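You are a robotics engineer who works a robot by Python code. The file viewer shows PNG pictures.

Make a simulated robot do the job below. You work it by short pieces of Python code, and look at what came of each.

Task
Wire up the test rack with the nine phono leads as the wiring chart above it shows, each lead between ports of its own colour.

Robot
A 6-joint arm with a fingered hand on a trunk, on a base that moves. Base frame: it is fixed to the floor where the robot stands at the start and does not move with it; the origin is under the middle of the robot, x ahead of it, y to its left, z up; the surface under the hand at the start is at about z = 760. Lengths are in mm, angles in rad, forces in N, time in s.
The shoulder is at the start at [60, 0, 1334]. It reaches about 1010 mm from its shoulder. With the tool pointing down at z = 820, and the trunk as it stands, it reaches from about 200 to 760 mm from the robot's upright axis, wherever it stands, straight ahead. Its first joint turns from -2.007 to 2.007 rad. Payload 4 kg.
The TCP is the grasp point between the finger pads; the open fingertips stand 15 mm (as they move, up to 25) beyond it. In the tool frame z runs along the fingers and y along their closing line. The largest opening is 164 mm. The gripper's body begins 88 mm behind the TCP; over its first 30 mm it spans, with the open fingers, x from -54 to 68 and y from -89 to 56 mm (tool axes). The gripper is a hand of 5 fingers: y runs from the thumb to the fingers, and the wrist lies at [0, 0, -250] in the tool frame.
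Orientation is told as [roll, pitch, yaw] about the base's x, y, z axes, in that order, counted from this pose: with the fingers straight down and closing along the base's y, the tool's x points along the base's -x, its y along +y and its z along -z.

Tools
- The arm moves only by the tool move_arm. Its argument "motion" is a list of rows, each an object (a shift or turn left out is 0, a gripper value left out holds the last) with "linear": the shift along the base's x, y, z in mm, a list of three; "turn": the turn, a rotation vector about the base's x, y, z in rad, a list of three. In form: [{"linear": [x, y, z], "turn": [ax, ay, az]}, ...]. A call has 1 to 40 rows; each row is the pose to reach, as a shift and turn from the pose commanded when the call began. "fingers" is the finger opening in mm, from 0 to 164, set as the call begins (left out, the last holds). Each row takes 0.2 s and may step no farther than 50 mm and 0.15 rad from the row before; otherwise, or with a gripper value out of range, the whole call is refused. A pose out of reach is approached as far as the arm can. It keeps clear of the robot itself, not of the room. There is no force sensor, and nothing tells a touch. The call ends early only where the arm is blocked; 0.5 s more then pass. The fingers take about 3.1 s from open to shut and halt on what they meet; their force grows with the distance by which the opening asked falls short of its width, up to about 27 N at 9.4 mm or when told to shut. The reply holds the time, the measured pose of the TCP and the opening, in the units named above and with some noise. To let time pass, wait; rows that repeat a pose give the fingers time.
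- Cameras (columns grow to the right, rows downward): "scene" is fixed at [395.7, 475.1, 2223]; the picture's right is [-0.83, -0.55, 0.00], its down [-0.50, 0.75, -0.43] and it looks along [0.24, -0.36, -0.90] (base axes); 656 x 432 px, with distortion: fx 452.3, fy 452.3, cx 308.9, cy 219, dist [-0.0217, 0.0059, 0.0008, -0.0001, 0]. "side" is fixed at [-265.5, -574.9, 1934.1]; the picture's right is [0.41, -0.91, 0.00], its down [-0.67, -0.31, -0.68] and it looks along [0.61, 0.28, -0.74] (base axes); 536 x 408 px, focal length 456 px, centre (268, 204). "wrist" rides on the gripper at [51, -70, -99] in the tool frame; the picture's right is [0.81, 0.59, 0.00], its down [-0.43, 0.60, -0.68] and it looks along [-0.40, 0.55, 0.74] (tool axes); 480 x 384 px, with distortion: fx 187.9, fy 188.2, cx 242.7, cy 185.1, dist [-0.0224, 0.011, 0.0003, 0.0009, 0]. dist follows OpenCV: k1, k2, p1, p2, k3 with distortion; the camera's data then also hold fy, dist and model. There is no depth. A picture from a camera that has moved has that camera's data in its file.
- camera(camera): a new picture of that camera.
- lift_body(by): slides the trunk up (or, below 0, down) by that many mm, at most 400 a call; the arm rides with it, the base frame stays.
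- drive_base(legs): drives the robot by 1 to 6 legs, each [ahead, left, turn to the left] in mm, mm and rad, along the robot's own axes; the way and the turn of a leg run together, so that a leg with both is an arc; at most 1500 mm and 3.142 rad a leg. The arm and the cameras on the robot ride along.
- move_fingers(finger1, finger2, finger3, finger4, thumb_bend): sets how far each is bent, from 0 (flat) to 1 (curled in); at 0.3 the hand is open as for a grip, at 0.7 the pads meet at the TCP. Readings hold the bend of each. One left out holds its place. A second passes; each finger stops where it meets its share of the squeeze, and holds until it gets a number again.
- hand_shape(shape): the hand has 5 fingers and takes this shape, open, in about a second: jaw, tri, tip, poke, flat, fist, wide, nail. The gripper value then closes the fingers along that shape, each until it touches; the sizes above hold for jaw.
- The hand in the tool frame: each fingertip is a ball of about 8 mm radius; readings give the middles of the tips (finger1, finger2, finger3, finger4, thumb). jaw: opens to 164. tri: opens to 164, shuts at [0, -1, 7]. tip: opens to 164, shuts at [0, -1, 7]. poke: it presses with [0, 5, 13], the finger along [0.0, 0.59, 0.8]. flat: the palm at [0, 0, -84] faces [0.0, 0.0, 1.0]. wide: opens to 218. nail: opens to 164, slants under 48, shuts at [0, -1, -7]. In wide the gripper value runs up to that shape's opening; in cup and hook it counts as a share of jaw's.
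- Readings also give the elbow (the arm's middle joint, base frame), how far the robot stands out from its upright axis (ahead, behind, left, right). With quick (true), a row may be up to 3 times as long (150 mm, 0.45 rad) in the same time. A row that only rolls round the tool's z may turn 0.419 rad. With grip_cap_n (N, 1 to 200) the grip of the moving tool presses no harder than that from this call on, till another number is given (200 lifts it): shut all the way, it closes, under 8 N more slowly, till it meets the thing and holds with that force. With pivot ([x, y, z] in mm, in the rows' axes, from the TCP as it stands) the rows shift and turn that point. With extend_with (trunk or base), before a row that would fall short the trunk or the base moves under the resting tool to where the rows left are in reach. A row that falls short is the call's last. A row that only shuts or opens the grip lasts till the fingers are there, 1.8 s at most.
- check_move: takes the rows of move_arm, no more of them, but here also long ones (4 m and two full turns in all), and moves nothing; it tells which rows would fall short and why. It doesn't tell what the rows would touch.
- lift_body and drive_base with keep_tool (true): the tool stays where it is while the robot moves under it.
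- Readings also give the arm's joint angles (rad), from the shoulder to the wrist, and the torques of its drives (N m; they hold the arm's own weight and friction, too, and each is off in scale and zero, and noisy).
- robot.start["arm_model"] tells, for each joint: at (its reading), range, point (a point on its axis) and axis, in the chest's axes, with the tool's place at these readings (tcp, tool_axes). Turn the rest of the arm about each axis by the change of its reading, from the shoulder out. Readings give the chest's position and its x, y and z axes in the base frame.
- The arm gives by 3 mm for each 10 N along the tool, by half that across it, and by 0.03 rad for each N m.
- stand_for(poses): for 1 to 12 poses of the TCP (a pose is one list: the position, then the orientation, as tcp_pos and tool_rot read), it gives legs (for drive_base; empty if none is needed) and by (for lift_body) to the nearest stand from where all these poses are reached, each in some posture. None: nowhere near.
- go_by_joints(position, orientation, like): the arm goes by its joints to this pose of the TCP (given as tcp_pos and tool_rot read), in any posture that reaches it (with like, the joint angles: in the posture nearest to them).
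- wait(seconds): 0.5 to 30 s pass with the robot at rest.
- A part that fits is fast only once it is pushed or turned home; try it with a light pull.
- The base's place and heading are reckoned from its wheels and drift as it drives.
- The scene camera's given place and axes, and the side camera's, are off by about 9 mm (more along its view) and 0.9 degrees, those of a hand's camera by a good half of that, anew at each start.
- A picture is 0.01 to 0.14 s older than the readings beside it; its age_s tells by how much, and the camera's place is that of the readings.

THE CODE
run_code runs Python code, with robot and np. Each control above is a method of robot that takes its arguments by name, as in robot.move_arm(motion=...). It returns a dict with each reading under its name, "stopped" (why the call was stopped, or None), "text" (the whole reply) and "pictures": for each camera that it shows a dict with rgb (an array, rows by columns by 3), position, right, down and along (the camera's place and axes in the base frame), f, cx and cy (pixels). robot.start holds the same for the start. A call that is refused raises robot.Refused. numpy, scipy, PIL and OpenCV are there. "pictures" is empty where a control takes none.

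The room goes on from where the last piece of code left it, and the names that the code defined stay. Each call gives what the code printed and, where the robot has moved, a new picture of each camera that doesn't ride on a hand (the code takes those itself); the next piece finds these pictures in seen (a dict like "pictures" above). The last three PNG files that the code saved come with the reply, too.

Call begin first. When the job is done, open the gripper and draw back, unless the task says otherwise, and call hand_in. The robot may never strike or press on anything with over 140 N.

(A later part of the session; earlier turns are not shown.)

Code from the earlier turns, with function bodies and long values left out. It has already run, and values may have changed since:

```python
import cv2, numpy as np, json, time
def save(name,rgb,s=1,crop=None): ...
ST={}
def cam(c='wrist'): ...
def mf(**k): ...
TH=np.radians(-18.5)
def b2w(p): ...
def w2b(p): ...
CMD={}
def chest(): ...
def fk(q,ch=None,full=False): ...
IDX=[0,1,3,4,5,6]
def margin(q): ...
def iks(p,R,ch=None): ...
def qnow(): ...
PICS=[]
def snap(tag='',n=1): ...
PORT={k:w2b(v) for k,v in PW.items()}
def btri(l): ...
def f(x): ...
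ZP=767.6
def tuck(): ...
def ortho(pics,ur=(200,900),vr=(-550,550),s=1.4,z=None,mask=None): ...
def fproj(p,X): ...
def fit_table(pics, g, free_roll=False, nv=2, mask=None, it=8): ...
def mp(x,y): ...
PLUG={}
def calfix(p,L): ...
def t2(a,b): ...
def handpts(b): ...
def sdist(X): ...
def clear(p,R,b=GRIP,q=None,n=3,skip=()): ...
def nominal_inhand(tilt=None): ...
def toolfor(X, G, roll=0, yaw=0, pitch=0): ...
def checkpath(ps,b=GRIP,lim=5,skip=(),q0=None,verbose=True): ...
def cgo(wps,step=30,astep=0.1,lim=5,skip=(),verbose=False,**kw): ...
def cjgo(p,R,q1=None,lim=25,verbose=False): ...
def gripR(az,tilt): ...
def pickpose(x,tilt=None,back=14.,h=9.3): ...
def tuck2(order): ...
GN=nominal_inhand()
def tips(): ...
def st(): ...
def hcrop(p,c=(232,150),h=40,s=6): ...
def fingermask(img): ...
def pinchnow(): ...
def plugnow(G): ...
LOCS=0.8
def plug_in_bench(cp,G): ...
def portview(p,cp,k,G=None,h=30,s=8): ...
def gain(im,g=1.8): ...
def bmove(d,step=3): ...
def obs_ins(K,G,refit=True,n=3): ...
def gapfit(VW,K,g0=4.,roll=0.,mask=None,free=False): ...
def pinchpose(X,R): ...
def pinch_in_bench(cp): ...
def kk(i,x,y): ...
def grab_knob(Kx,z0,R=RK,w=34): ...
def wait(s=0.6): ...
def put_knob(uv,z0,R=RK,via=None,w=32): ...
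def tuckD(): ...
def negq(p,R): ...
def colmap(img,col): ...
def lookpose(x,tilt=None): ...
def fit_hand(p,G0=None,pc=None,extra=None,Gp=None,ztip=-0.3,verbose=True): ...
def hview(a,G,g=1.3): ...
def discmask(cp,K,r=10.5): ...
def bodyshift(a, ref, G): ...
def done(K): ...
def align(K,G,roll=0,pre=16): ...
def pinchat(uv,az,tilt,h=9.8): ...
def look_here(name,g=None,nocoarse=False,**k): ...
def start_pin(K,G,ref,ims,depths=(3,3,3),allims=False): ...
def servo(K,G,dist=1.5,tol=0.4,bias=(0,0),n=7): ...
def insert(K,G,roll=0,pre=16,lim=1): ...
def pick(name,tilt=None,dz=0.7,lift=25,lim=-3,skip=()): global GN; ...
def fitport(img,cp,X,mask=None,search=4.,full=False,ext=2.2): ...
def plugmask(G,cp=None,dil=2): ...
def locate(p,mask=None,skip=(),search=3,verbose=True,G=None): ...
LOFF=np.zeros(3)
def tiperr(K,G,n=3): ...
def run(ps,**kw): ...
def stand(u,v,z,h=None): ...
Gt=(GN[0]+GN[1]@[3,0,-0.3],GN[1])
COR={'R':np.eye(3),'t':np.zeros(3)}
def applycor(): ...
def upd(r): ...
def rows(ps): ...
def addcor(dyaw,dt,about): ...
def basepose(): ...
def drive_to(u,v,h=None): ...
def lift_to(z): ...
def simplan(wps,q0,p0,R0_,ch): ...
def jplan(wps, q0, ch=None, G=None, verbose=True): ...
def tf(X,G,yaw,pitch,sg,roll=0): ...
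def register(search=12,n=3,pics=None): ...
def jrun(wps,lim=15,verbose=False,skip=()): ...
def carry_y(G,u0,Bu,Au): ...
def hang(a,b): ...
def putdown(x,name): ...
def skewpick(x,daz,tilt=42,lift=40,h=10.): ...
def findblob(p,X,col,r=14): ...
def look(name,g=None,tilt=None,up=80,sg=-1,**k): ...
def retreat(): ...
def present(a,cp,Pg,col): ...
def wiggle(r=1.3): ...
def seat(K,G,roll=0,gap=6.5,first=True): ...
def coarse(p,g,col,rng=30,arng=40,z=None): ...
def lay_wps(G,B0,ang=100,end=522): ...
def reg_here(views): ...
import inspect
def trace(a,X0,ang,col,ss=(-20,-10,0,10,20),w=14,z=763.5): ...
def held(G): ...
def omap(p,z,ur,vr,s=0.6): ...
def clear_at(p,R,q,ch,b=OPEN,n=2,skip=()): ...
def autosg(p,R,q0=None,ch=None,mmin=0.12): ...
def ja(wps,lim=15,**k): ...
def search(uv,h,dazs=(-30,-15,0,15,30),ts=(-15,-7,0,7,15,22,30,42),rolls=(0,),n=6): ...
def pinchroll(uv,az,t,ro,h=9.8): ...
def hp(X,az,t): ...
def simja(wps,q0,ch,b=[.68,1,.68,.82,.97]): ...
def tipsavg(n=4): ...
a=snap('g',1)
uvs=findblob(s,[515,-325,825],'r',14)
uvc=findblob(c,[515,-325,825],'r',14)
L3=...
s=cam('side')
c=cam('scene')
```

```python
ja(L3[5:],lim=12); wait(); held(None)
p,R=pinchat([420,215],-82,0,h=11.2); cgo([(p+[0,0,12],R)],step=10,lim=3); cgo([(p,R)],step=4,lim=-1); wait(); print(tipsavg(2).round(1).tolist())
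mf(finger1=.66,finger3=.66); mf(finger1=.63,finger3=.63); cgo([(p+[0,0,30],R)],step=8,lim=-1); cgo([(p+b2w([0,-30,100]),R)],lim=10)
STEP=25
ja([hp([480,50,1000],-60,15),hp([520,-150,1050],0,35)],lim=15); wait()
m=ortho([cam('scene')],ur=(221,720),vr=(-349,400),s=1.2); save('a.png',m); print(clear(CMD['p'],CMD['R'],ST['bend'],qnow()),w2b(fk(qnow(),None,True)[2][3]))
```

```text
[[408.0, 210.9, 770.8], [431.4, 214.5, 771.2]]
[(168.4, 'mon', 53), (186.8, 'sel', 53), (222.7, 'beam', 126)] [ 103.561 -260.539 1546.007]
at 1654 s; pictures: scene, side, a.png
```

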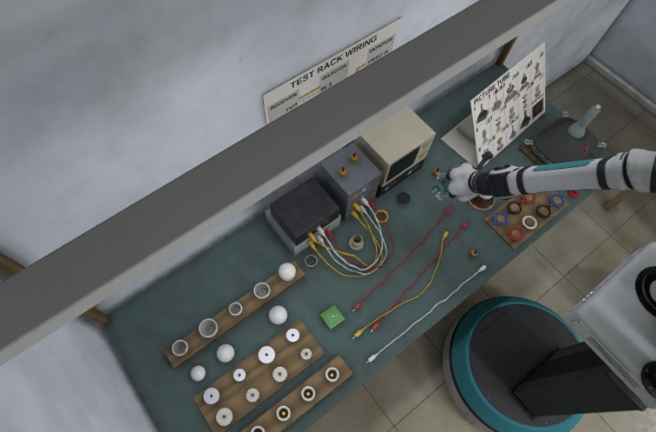

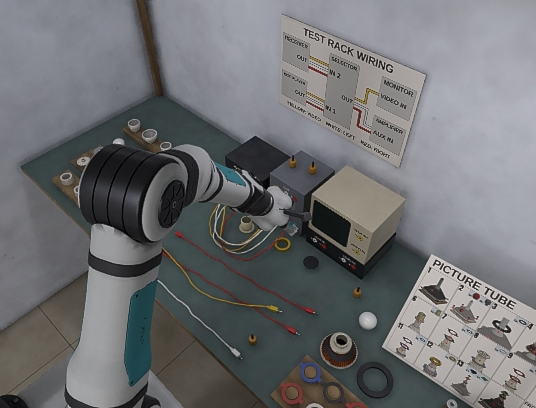

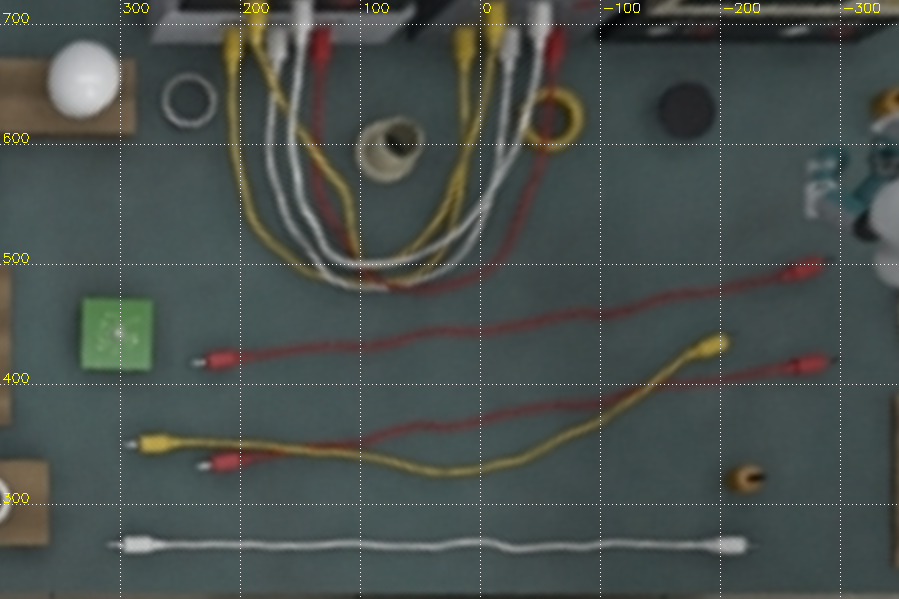

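```python
PLUG['r3a']=np.array([420,215,np.radians(98)]); PLUG['r3b']=np.array([497,-272,np.radians(-77)])
drive_to(19,40,TH); 
ja([hp([600,130,1000],0,35)],lim=15); lift_to(1333)
RP=reg_here([([590,120,980],0,25,170),([590,0,980],0,25,150),([590,-130,960],0,25,150)])
save('a.png',np.hstack([p['rgb'] for p in RP])); print(w2b(basepose()[0]))
```

```text
base [11.692 37.653  0.598] -0.3262128653886038 None
reg [-1.036  5.531  0.212  0.009] sd [0.428 0.182 0.39  0.002] 14 med res 0.27 max 1.59
[ 9.215 36.831  0.81 ]
at 1677 s; pictures: scene, side, a.png
```

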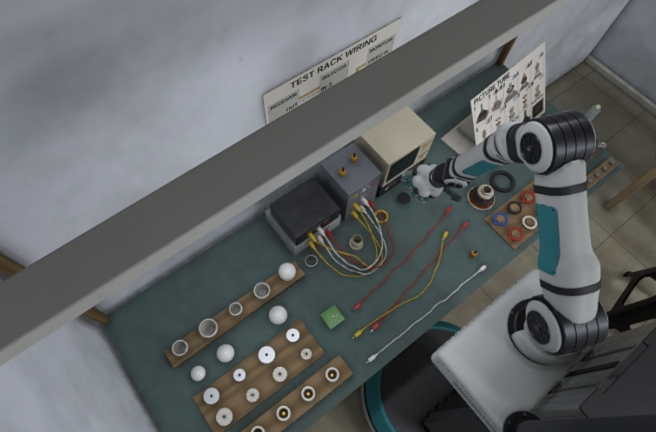

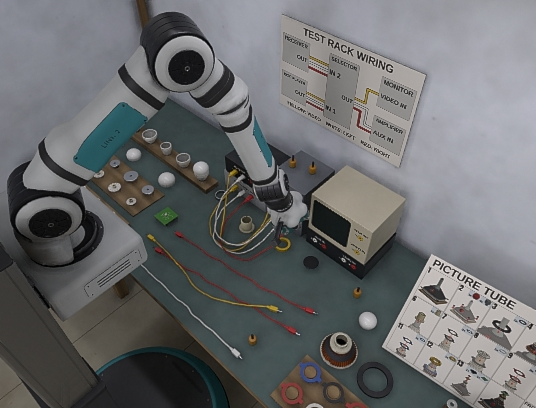

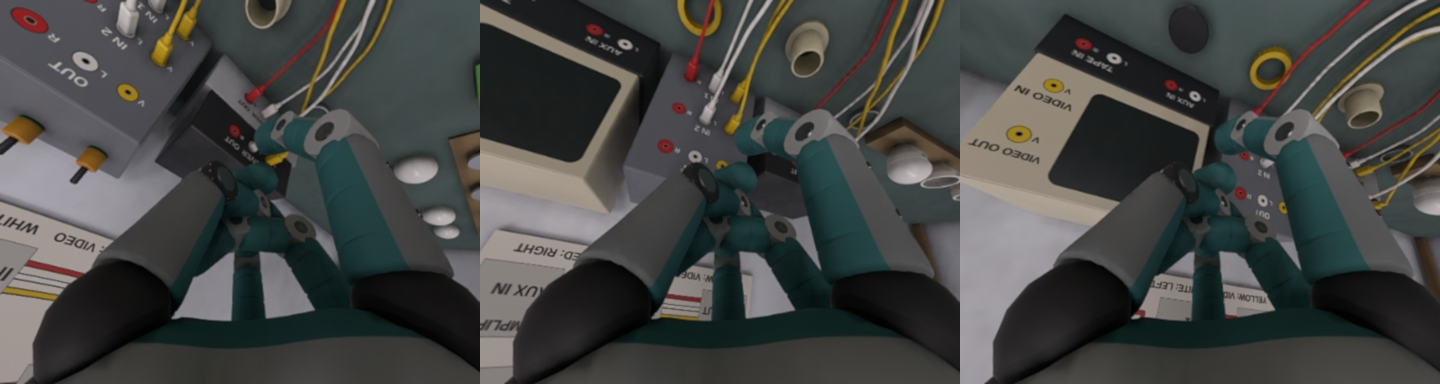

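```python
im=look('r3b',rng=15,arng=24); save('a.png',im); st()
```

```text
r3b [ 495.483 -268.623   -1.243] -71.2 was [ 497.    -272.      -1.344] 2.7 1
[(-0.2, 'table', 17), (69.7, 'disc', 41), (70.6, 'coil', 17)]
bend [0.63, 1.0, 0.63, 0.82, 0.97] f1,f3 [21.1, -7.4, 6.6] [-12.7, 17.7, 7.2] err [-0.6  0.1 -0.2] [ 3.  5. -2.]
at 1686 s; pictures: scene, side, a.png
```

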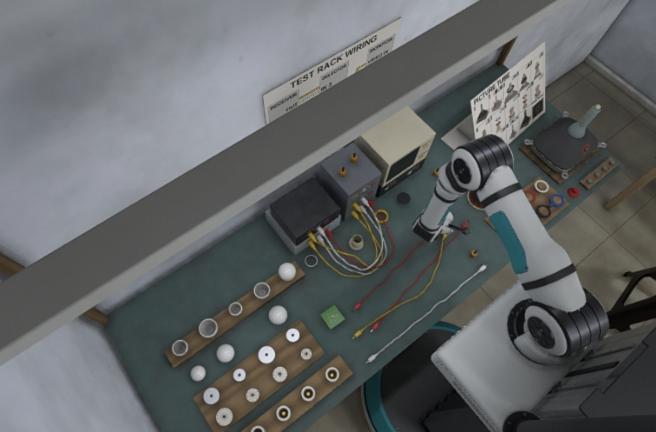

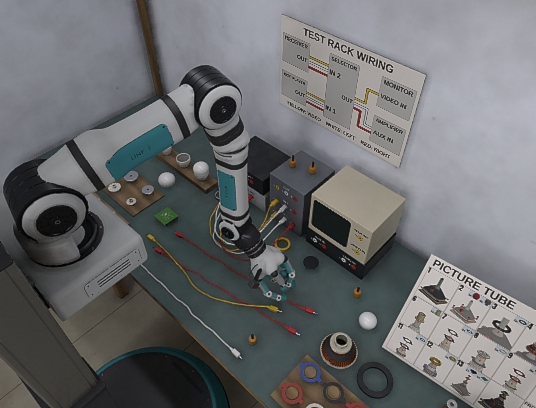

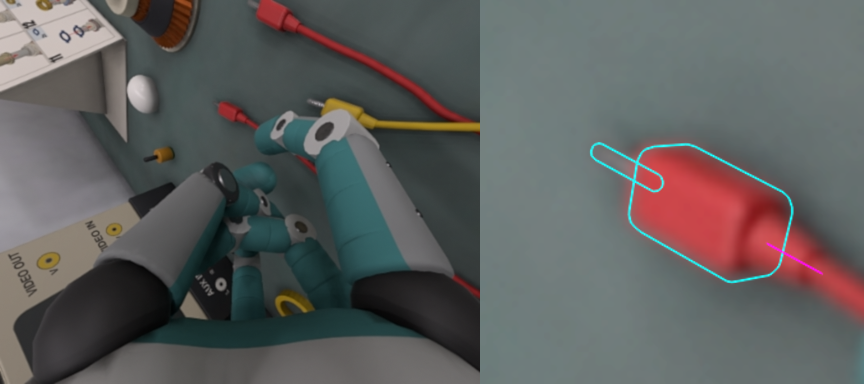

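```python
G,im=pick('r3b')
K='i2R'; roll=16
print([clear(*toolfor(PORT[K]+[-d,0,0],G,roll),ST['bend'],n=2) for d in (30,6)])
cgo([(CMD['p']+b2w([10,10,70]),None)],step=15)
jrun([tf([560,-180,915],G,-40,0,-1),tf([600,-75,915],G,-8,0,-1,roll),tf(PORT[K]+[-55,0,35],G,0,0,-1,roll)],lim=8); wait(); held(G)
a=snap('x',2); save('b.png',a['rgb'],1.5); s=cam('side'); save('a.png',s['rgb'],4,(130,160,330,330))
```

```text
tips down [[474.1, -274.0, 771.3], [515.0, -259.0, 771.6]]
bend [0.68, 1.0, 0.67, 0.82, 0.96] f1,f3 [10.1, -4.5, 6.6] [-9.2, 8.5, 7.0] err [-0.2 -1.5 -0.5] [-1.  5. -3.]
inhand: pinch at [-15.03   0.4    5.2 ] rpy [0.5 0.2 1.5] tip [17.16  1.22 -0.45] px [224.79 142.03] rms 3.9
[[(8.8, 'ci2L', 50), (21.2, 'pi2L', 53)], [(6.5, 'pi2L', 51), (8.8, 'ci2L', 50)]]
at 1700 s; pictures: scene, side, c.png, b.png, a.png
```

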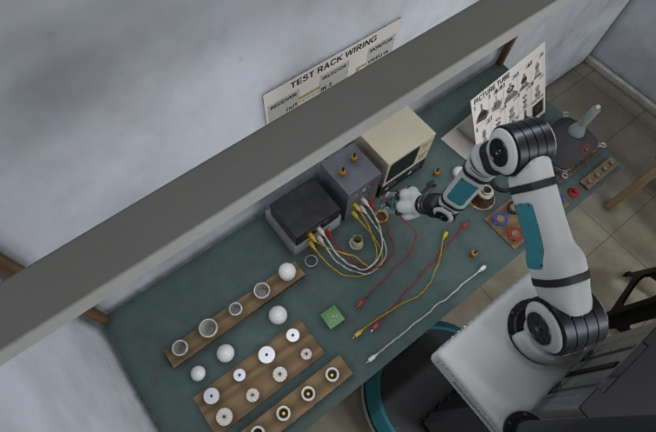

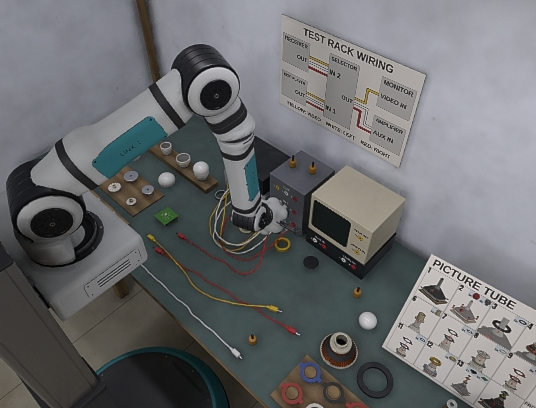

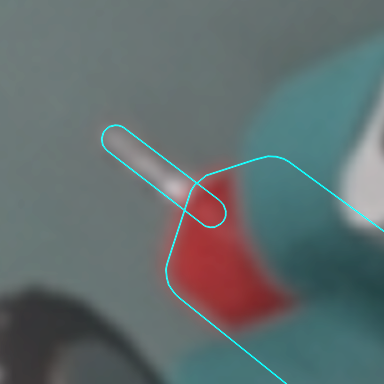

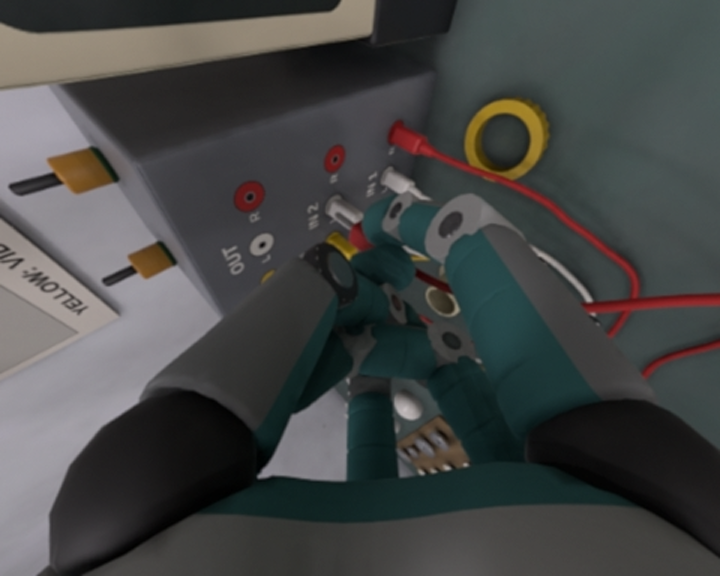

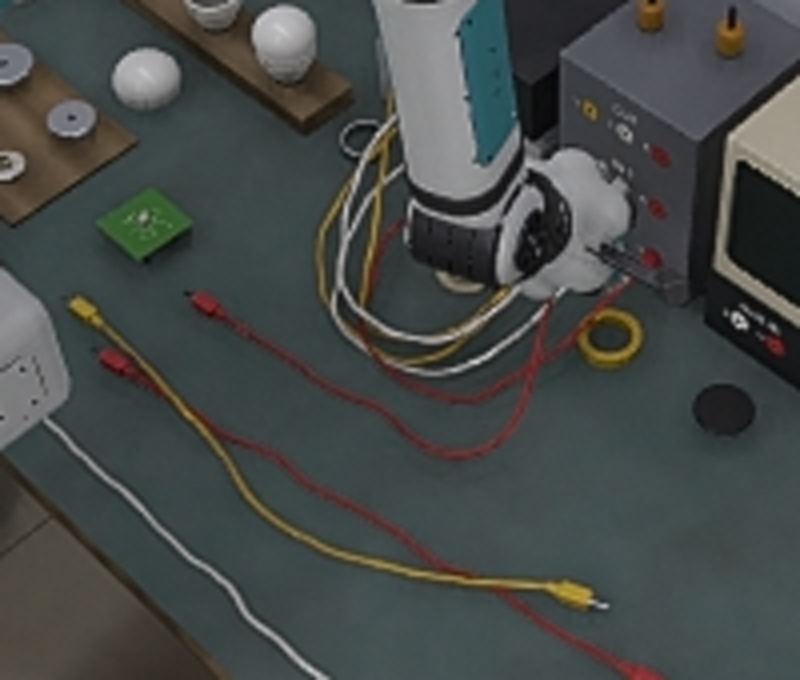

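```python
insert(K,G,roll); save('b.png',cam()['rgb'],1.5)
```

```text
inhand: pinch at [-15.28   0.05   4.1 ] rpy [-1.1  0.4  0.3] tip [17.33  0.78 -0.36] px [224.71 141.46] rms 3.5
servo 4 [-0.26 -0.03 -0.01]
no ports tip [ 1.5  0.6 -0.1] sh [ 0.25 -0.25] dep 1.1 dT 0.4 | tip [2.5 1.3 0.9] sh [1.5  0.25] dep 1.0 dT -0.7 | tip [ 5.9  0.4 -0.7] sh [1.75 0.5 ] dep 4.1 dT -1.2
no ports no ports tip [ 7.5  1.  -0.5] sh [2.25 1.  ] dep 5.0 dT -0.1 | tip [ 9.1  0.6 -0.5] sh [2.75 1.  ] dep 6.1 dT -0.6
no ports behind [-36.2   0.2   1.1] | [-34.4  -0.5   3.9] F4 s16 | [-33.    0.1   2.2] F4 s15 | wig | [-29.7  -1.1   4.4] F6 s15 | [-29.2  -0.9   4.3] F7 s15
gap -0.92 roll 14.8 pitch -0.7 yaw -1.9 rms 4.4
at 1737 s; pictures: scene, side, a.png, b.png
```

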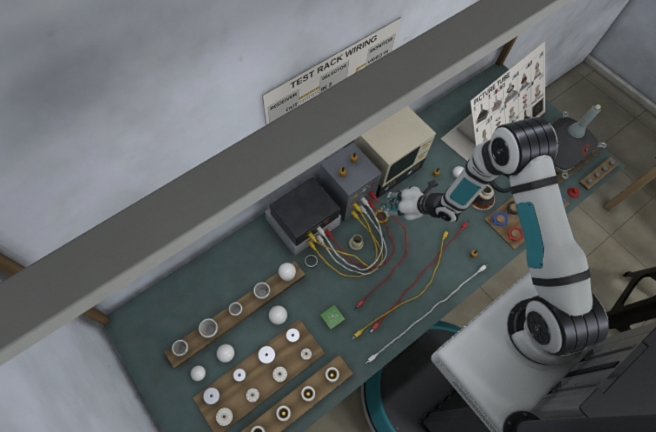

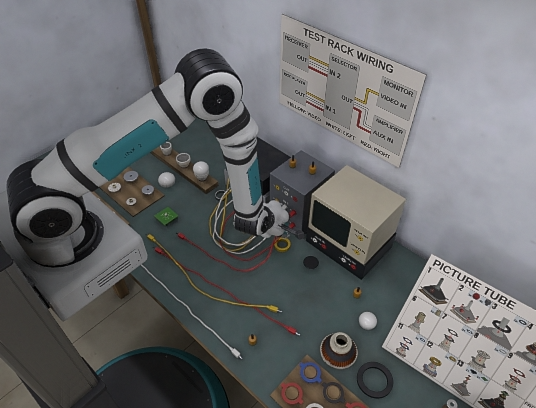

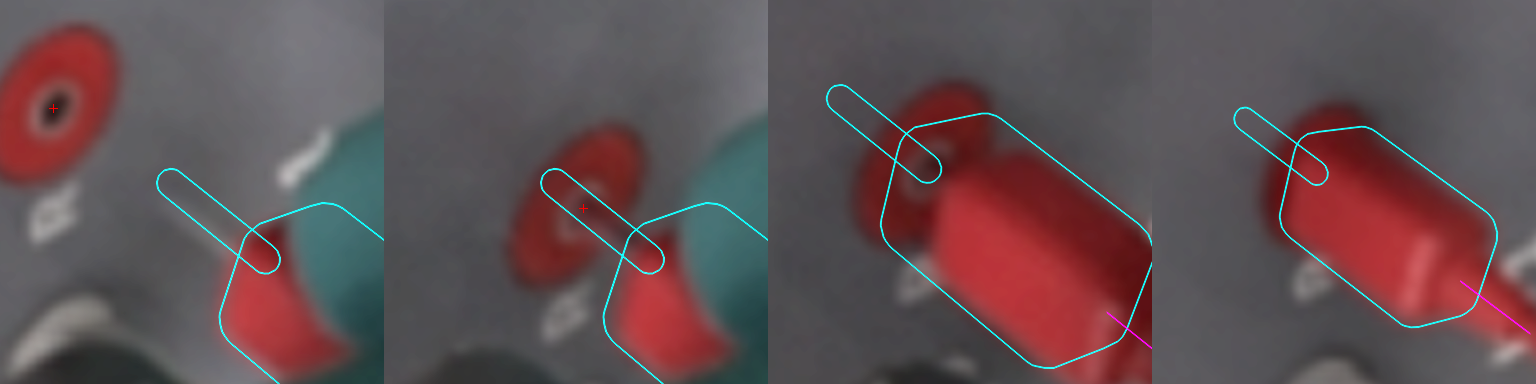

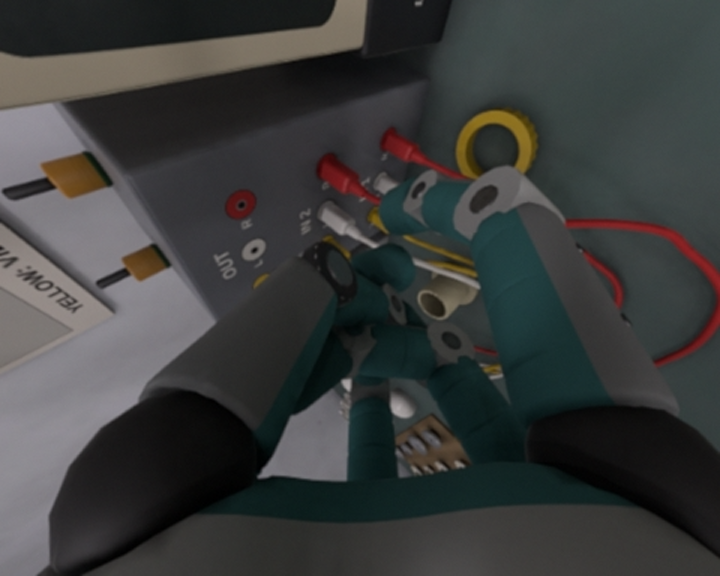

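```python
print(LOFF,LOCS)
LOFF0=LOFF.copy(); LH=[]
src=inspect.getsource(locate).replace("    return mk(s.x)","    LH.append(LOFF+s.x[:3]); return mk(s.x)"); 
import linecache
def defn(src,name):
    fn='<%s_%d>'%(name,len(linecache.cache)); linecache.cache[fn]=(len(src),None,src.splitlines(True),fn); exec(compile(src,fn,'exec'),globals())
defn(src,'locate')
src=inspect.getsource(insert).replace("def insert(K,G,roll=0,pre=16,lim=1):\n","def insert(K,G,roll=0,pre=16,lim=1):\n    LOFF[:]=LOFF0; LH.clear()\n").replace("b,cp=servo(K,G); ","b,cp=servo(K,G); LOFF[:]=np.mean(LH[-4:],0) if LH else LOFF0; print('LOFF',LOFF.round(2),len(LH)); ")
defn(src,'insert'); LOFF=np.array(LOFF,float)
cgo([(CMD['p']+b2w([-20,0,60]),None)],lim=0)
jrun([(*pinchat([480,80],45,42,h=190),-1)],lim=15)
im=look('r3a',g=np.array([421,205,np.radians(98)]),up=60,rng=15,arng=24); st(); save('a.png',im)
print([(q[IDX].round(2).tolist(),round(float(margin(q)),2)) for q in iks(*pickpose(PLUG['r3a']))])
```

```text
[0. 0. 0.] 0.8
r3a [418.522 203.518   1.714] 98.2 was [421.   205.     1.71] 2.5 1
[(-0.2, 'table', 17), (63.0, 'pcb', 17), (96.1, 'crL', 118)]
bend [0.64, 1.0, 0.64, 0.82, 0.95] f1,f3 [18.5, -6.5, 5.5] [-11.7, 15.6, 6.0] err [ 1.2 -1.2  0.1] [-1. -4. -3.]
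[([0.02, 1.36, 1.84, 1.48, 0.73, 0.55], 0.69), ([0.02, 1.36, 1.84, -1.66, -0.73, -2.59], 0.41)]
at 1744 s; pictures: scene, side, a.png
```

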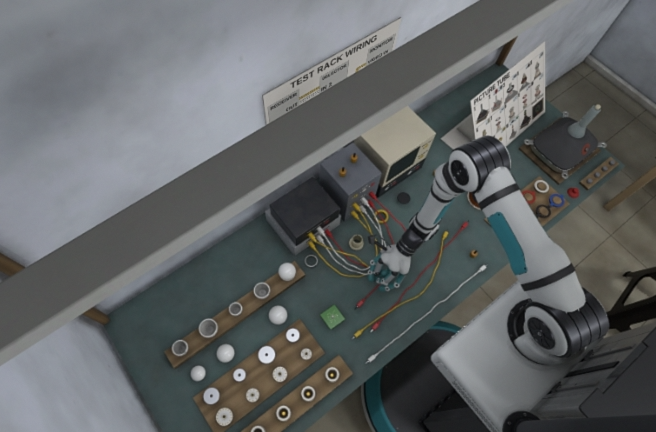

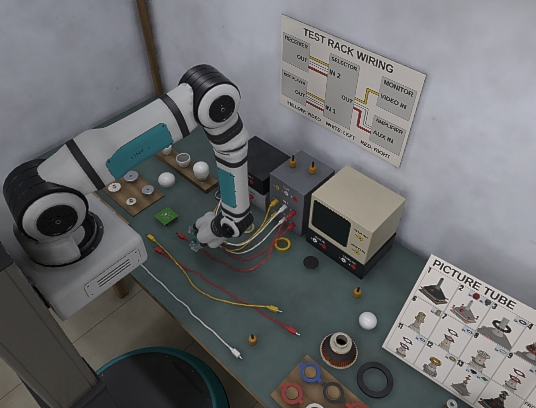

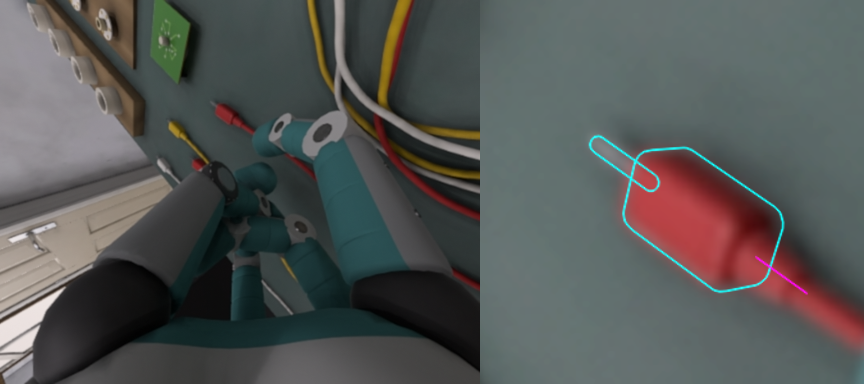

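```python
G,im=pick('r3a')
K='rR'; roll=16
print([clear(*toolfor(PORT[K]+[-d,0,0],G,roll),ST['bend'],n=2) for d in (30,6)])
cgo([(CMD['p']+b2w([0,-10,60]),None)],step=15)
jrun([tf([460,175,900],G,65,0,-1),tf([540,150,920],G,20,0,-1,roll/2),tf(PORT[K]+[-55,0,35],G,0,0,-1,roll)],lim=8); wait(); held(G)
a=snap('x',2); save('b.png',a['rgb'],1.5); s=cam('side'); save('a.png',s['rgb'],4,(130,160,330,330))
```

```text
tips down [[441.3, 202.1, 769.9], [398.9, 196.9, 771.0]]
bend [0.68, 1.0, 0.67, 0.82, 0.97] f1,f3 [10.7, -4.8, 8.3] [-8.7, 9.6, 8.3] err [-0.   0.7 -0.1] [-1. -2. -3.]
inhand: pinch at [-14.94   0.33   3.79] rpy [ 0.9 -0.6 -0.5] tip [17.65  0.06 -0.22] px [224.53 140.46] rms 2.9
[[(9.0, 'crL', 50), (21.8, 'prL', 53)], [(7.0, 'prL', 51), (9.0, 'crL', 50)]]
at 1760 s; pictures: scene, side, c.png, b.png, a.png
```

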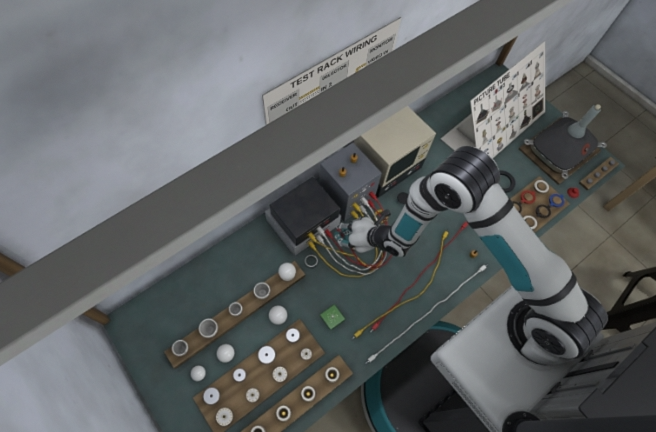

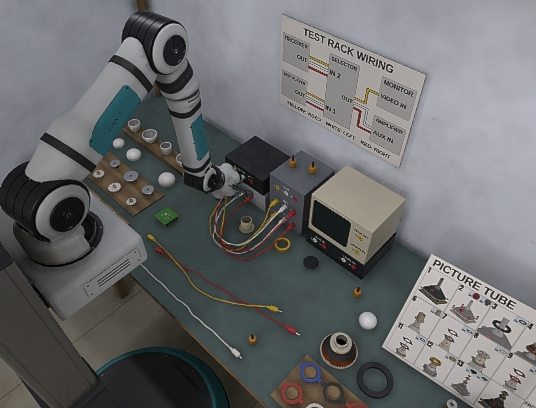

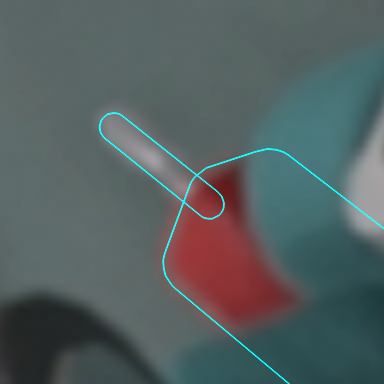

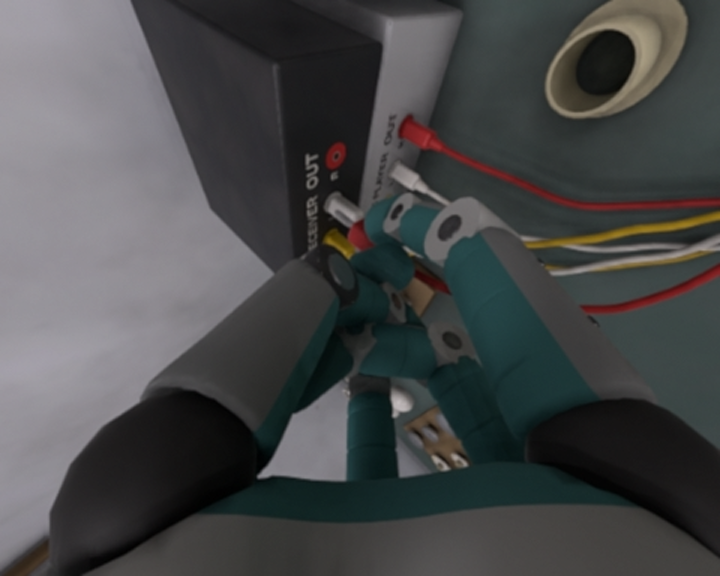

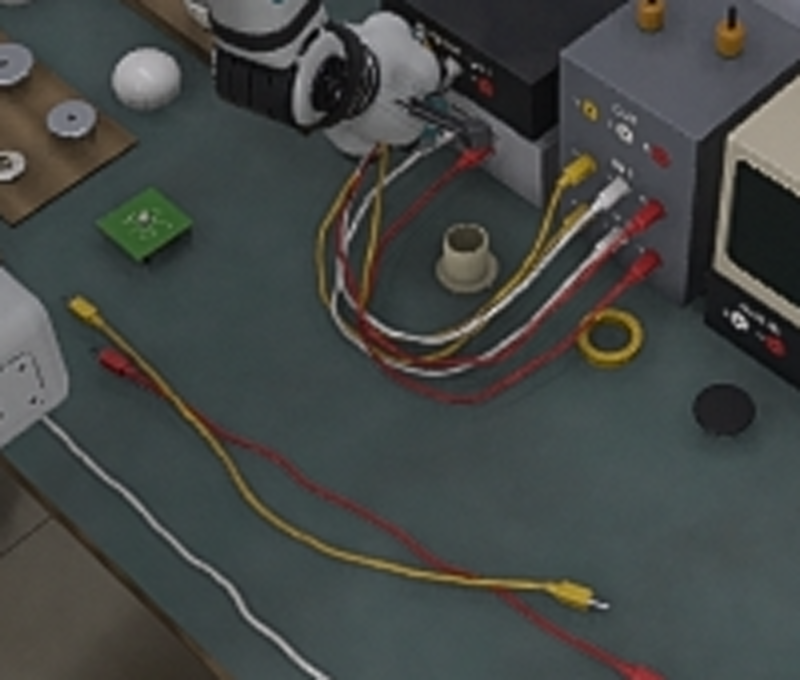

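```python
src=inspect.getsource(insert).replace("cp=locate(a,verbose=False); G=fit_hand","cp=locate(a,verbose=True); LOFF[:]=LH[-1] if LH else LOFF0; G=fit_hand")
defn(src,'insert')
insert(K,G,roll); save('b.png',cam()['rgb'],1.5)
```

```text
loc [ 2.01 -1.29  0.18] [-0.1 -0.3 -0.8] [('rR', 0.06, np.float64(0.07))]
inhand: pinch at [-15.35   0.65   3.48] rpy [ 4.7 -0.1  2.1] tip [17.86  1.77 -0.42] px [223.97 142.16] rms 6.6
servo 3 [0.58 0.26 0.21]
LOFF [ 1.78 -1.29 -0.07] 5
no ports no ports no ports tip [ 0.8 -0.   0.4] sh [1.25 0.5 ] dep -0.5 dT -1.0 | tip [3.9 0.4 0.5] sh [2. 1.] dep 1.6 dT -0.6 | tip [ 6.1 -0.1  0.3] sh [2.75 1.5 ] dep 2.9 dT -2.2
no ports no ports tip [ 8.3 -0.2 -0.3] sh [3.  1.5] dep 5.0 dT 0.7 | tip [ 9.7  0.6 -0. ] sh [3.5 2. ] dep 5.6 dT -0.5
no ports no ports no ports no ports no ports no ports no ports no ports behind [-38.   -0.6   0.7] | [-36.1  -0.8  -0.1] F6 s18 | wig | [-33.7  -0.9   0.5] F4 s16 | [-32.8  -0.8   0.7] F5 s16 | wig | [-28.1  -1.1   4.2] F10 s16
no ports gap -0.00 roll 14.4 pitch -1.8 yaw -1.2 rms 8.1
at 1796 s; pictures: scene, side, a.png, b.png
```

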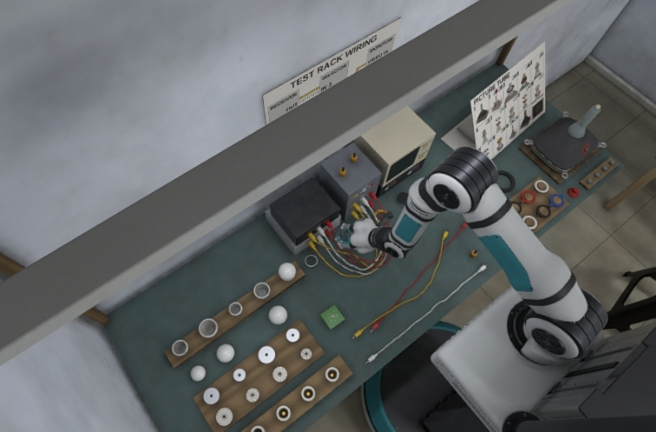

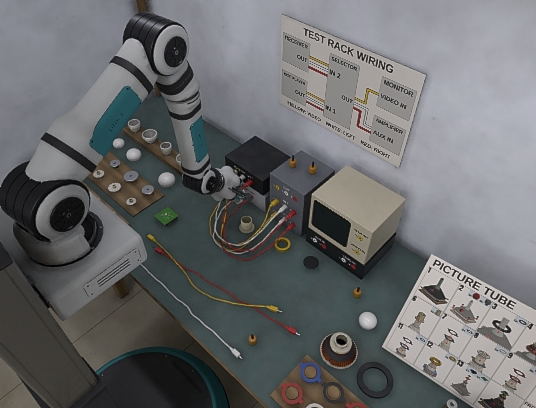

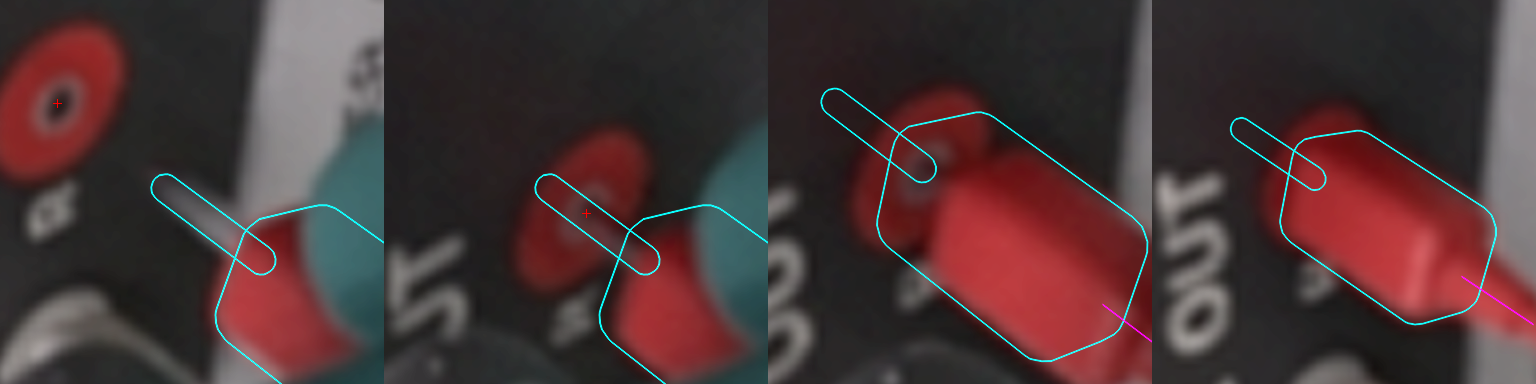

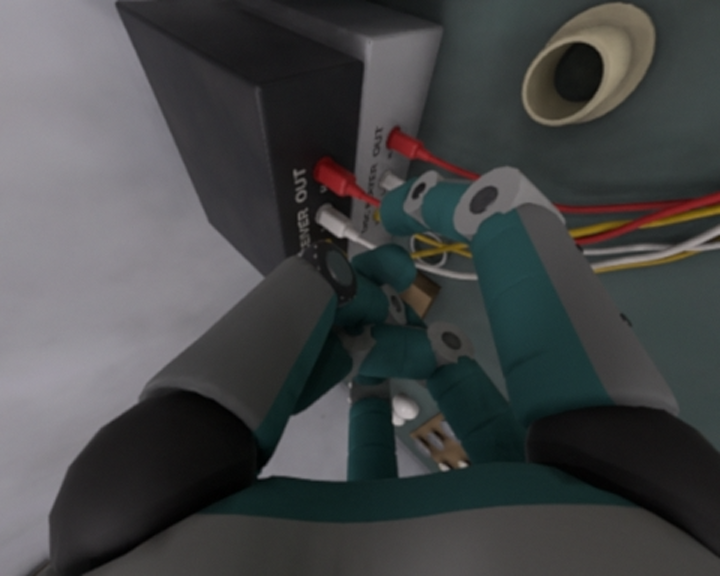

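```python
cgo([(CMD['p']+b2w([-20,0,60]),None)],lim=0); LOFF[:]=0
jrun([(*pinchat([480,170],45,42,h=190),-1)],lim=15)
im=look('y2a',up=60,rng=12,arng=16); st(); save('a.png',im)
print([(q[IDX].round(2).tolist(),round(float(margin(q)),2)) for q in iks(*pickpose(PLUG['y2a']))])
print([clear(*toolfor(PORT['oV']+[-d,0,0],Gt,0),ST['bend'],autosg(*toolfor(PORT['oV']+[-d,0,0],Gt,0)),n=3) for d in (55,30,6)])
```

```text
y2a [344.077 271.28    1.629] 93.3 was [352.715 269.694   1.629] 2.5 1
[(-0.2, 'table', 17), (25.4, 'pcb', 11), (85.1, 'board3', 61)]
bend [0.64, 1.0, 0.64, 0.82, 0.95] f1,f3 [18.4, -5.9, 6.0] [-11.3, 16.1, 6.5] err [-1.3 -0.9 -0.5] [-2. -2. -4.]
[([-0.2, 1.37, 2.02, -1.16, -0.81, -2.86], 0.14), ([-0.2, 1.37, 2.02, 1.98, 0.81, 0.28], 0.54)]
[[(53.8, 'ci2L', 17), (54.2, 'ci2V', 17), (65.1, 'sel', 53)], [(40.1, 'sel', 53), (52.4, 'ci2L', 17), (52.7, 'ci2V', 17)], [(16.1, 'sel', 53), (46.0, 'recv', 52), (48.8, 'pi2L', 17)]]
at 1803 s; pictures: scene, side, a.png
```

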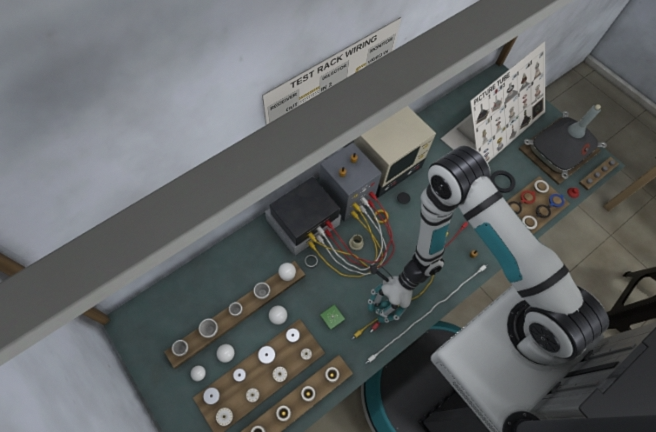

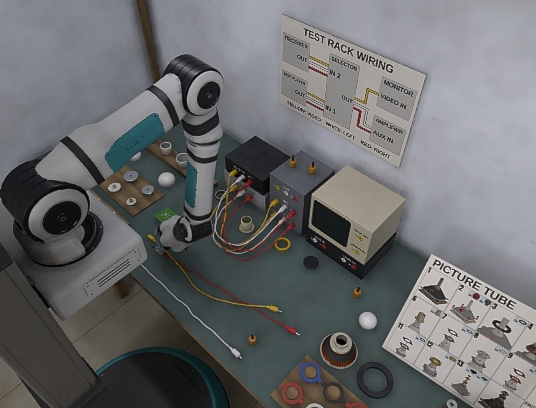

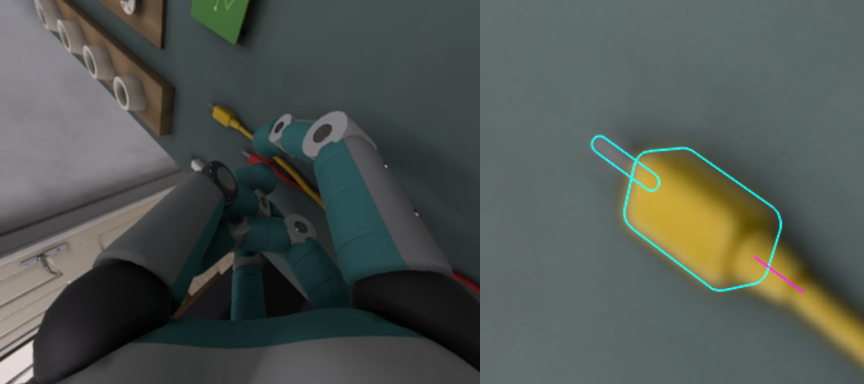

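```python
a1=PICS[-1]
bmove([-45,0,0],step=15); wait(); im=look_here('y2a',rng=12,arng=10); a2=PICS[-1]
bmove([45,0,30],step=15); wait(); im=look_here('y2a',rng=12,arng=10); a3=PICS[-1]
o=lambda p:ortho([p],ur=(251,480),vr=(161,400),s=2,z=ZP)
save('a.png',np.hstack([o(a1),o(a2),o(cam('scene'))])); print(ST['chest axes'],COR)
```

```text
y2a [345.757 270.94    1.63 ] 93.4 was [344.077 271.28    1.629] 3.2 1
y2a [345.046 270.556   1.635] 93.7 was [345.757 270.94    1.63 ] 2.3 1
[[0.9506856237451463, -0.310220719495494, -0.0014999999999999996], [0.31022071949549396, 0.9506856237451464, -0.0007999999999999998], [0.001699626480413204, 0.0003021089655707418, 0.9999999999999998]] {'R': array([[ 1.   , -0.001,  0.   ],
       [ 0.001,  1.   ,  0.   ],
       [ 0.   ,  0.   ,  1.   ]]), 't': array([-3.424, -6.457,  0.81 ])}
at 1807 s; pictures: scene, side, a.png
```

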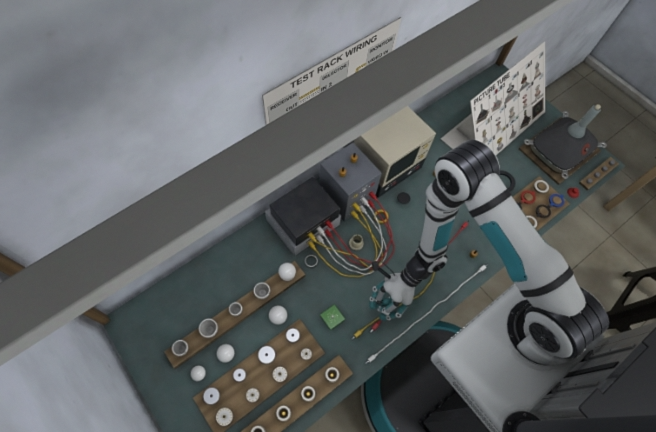

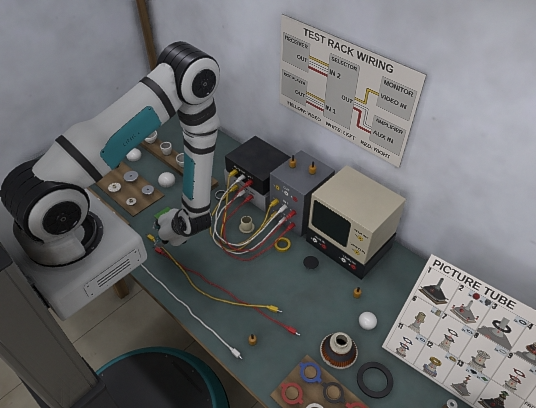

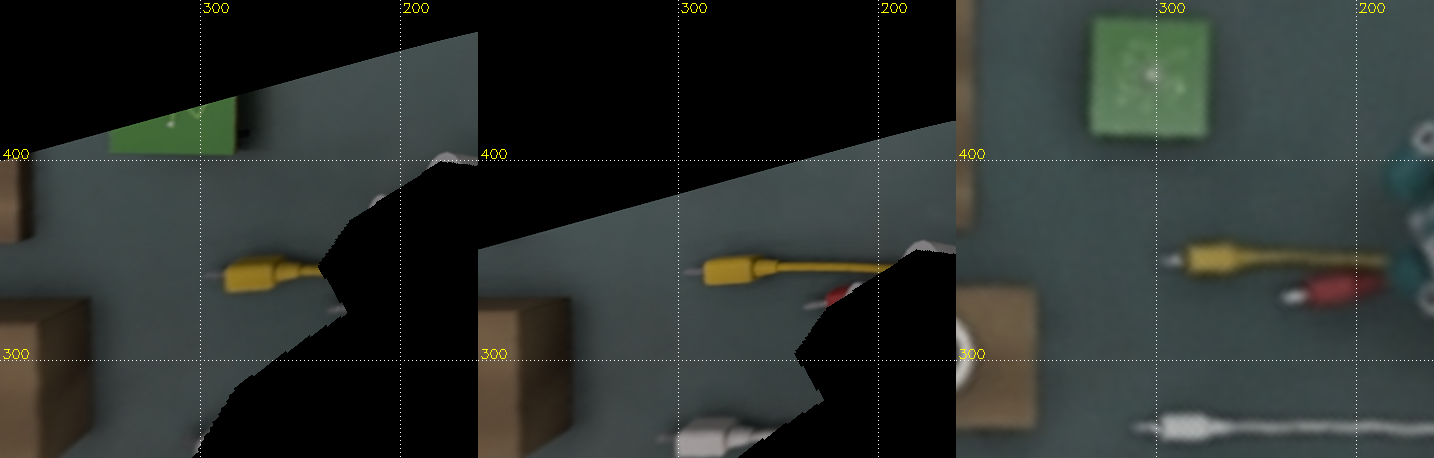

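```python
PLUG['y2a']=np.array([344.8,270.9,1.631])
G,im=pick('y2a')
K='oV'; roll=0
cgo([(CMD['p']+b2w([10,-15,80]),None)],step=15)
jrun([tf([430,170,950],G,62,0,-1),tf([530,60,975],G,18,0,-1),tf(PORT[K]+[-55,0,35],G,0,0,-1,roll)],lim=8); wait(); held(G)
a=snap('x',2); save('b.png',a['rgb'],1.5); s=cam('side'); save('a.png',s['rgb'],4,(130,160,330,330))
```

```text
tips down [[366.2, 267.6, 771.0], [326.0, 265.1, 769.6]]
bend [0.69, 1.0, 0.66, 0.82, 0.97] f1,f3 [6.9, -6.8, 6.5] [-9.3, 11.9, 7.8] err [ 0.2 -1.  -1.2] [-1.  1. -6.]
inhand: pinch at [-16.76   1.15   6.32] rpy [-11.4  -2.6   2.8] tip [19.83  1.72  0.18] px [221.7  140.85] rms 6.4
at 1823 s; pictures: scene, side, c.png, b.png, a.png
```

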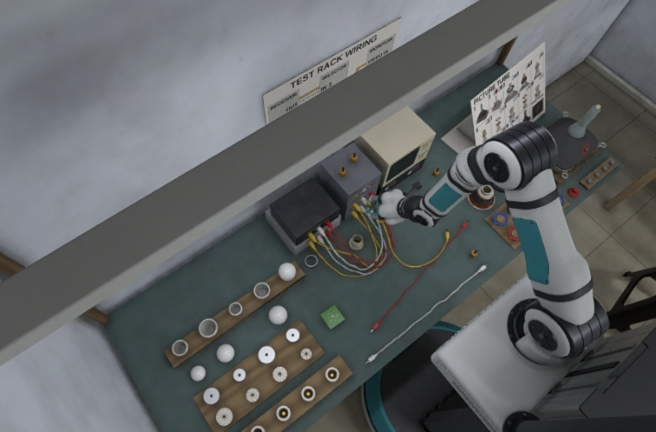

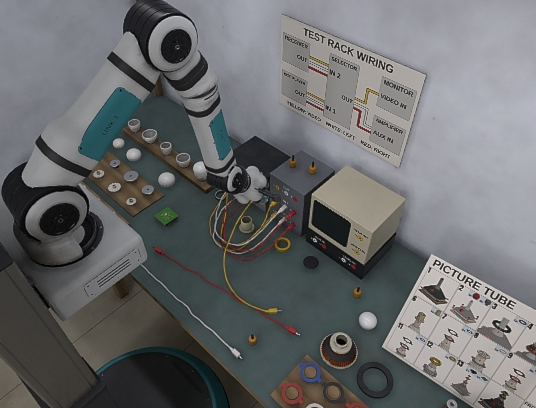

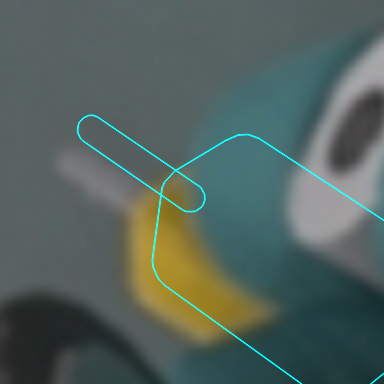

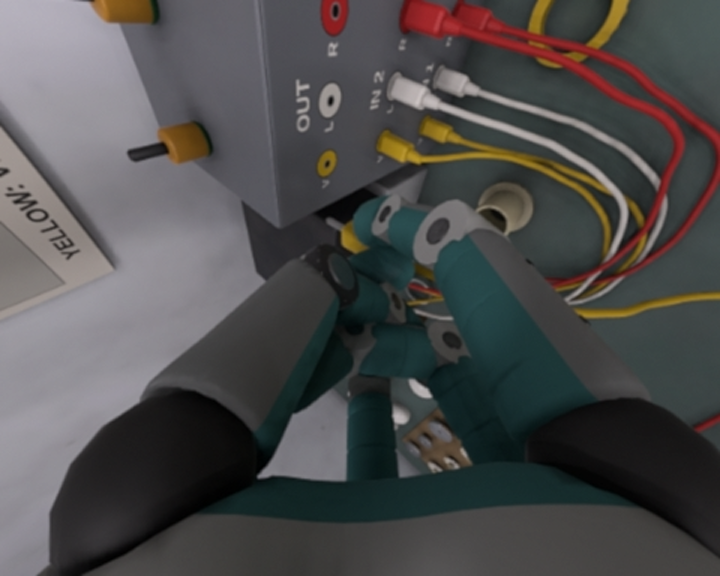

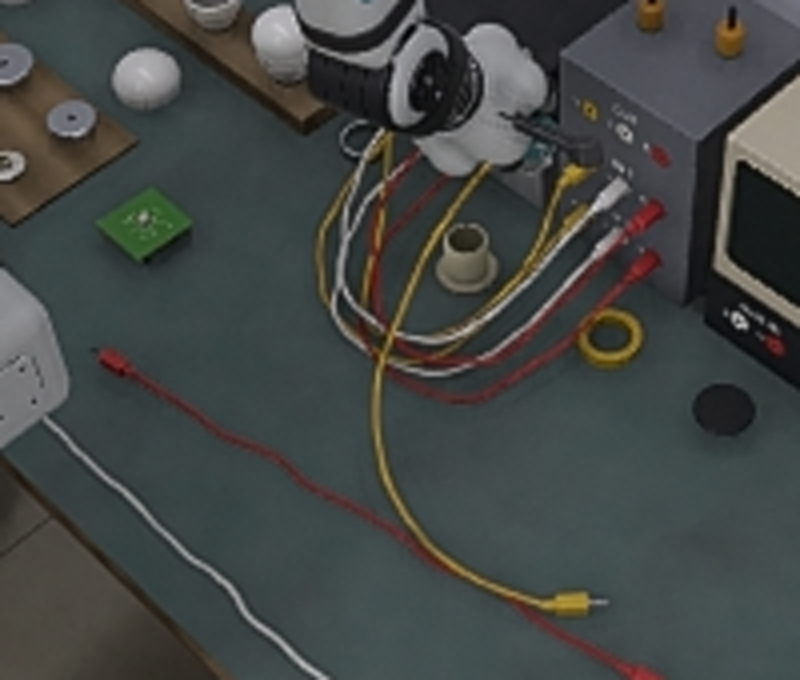

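```python
hpic=[p_ for p_ in PICS if p_['tag']=='h'][-1]
pc=(np.array(hpic['st']['fingertips'])[0]+np.array(hpic['st']['fingertips'])[2])/2
ims=[]
for dy,dx in ((2.5,3),(4,3),(4,5)):
    G_=fit_hand(hpic,(GN[0]+GN[1]@[dx,dy,-.3],GN[1]),pc=pc); ims.append(hview(hpic,G_))
a=snap('x',4); st(); Gx=fit_hand(a,G_); ims.append(hview(a,Gx,1.6))
save('a.png',np.hstack(ims))
```

```text
inhand: pinch at [-17.2    0.11   4.03] rpy [-6.3  2.8 -1.1] tip [19.73  1.19 -0.57] px [222.65 140.15] rms 6.1
inhand: pinch at [-17.81  -0.49   4.08] rpy [-6.   2.9 -2.1] tip [20.34  1.29 -0.73] px [222.24 139.79] rms 6.1
inhand: pinch at [-18.57   0.05   5.9 ] rpy [-4.9 -2.5  8.4] tip [21.27  6.76  0.29] px [218.85 145.31] rms 5.7
bend [0.69, 1.0, 0.66, 0.82, 0.97] f1,f3 [6.9, -6.8, 6.5] [-9.3, 11.9, 7.8] err [ 1.4 -1.4 -1. ] [-6.  2.  0.]
inhand: pinch at [-19.3   -0.25   5.88] rpy [-2.5 -3.5  9.6] tip [21.89  8.1   0.97] px [217.32 146.47] rms 8.9
at 1823 s; pictures: a.png
```

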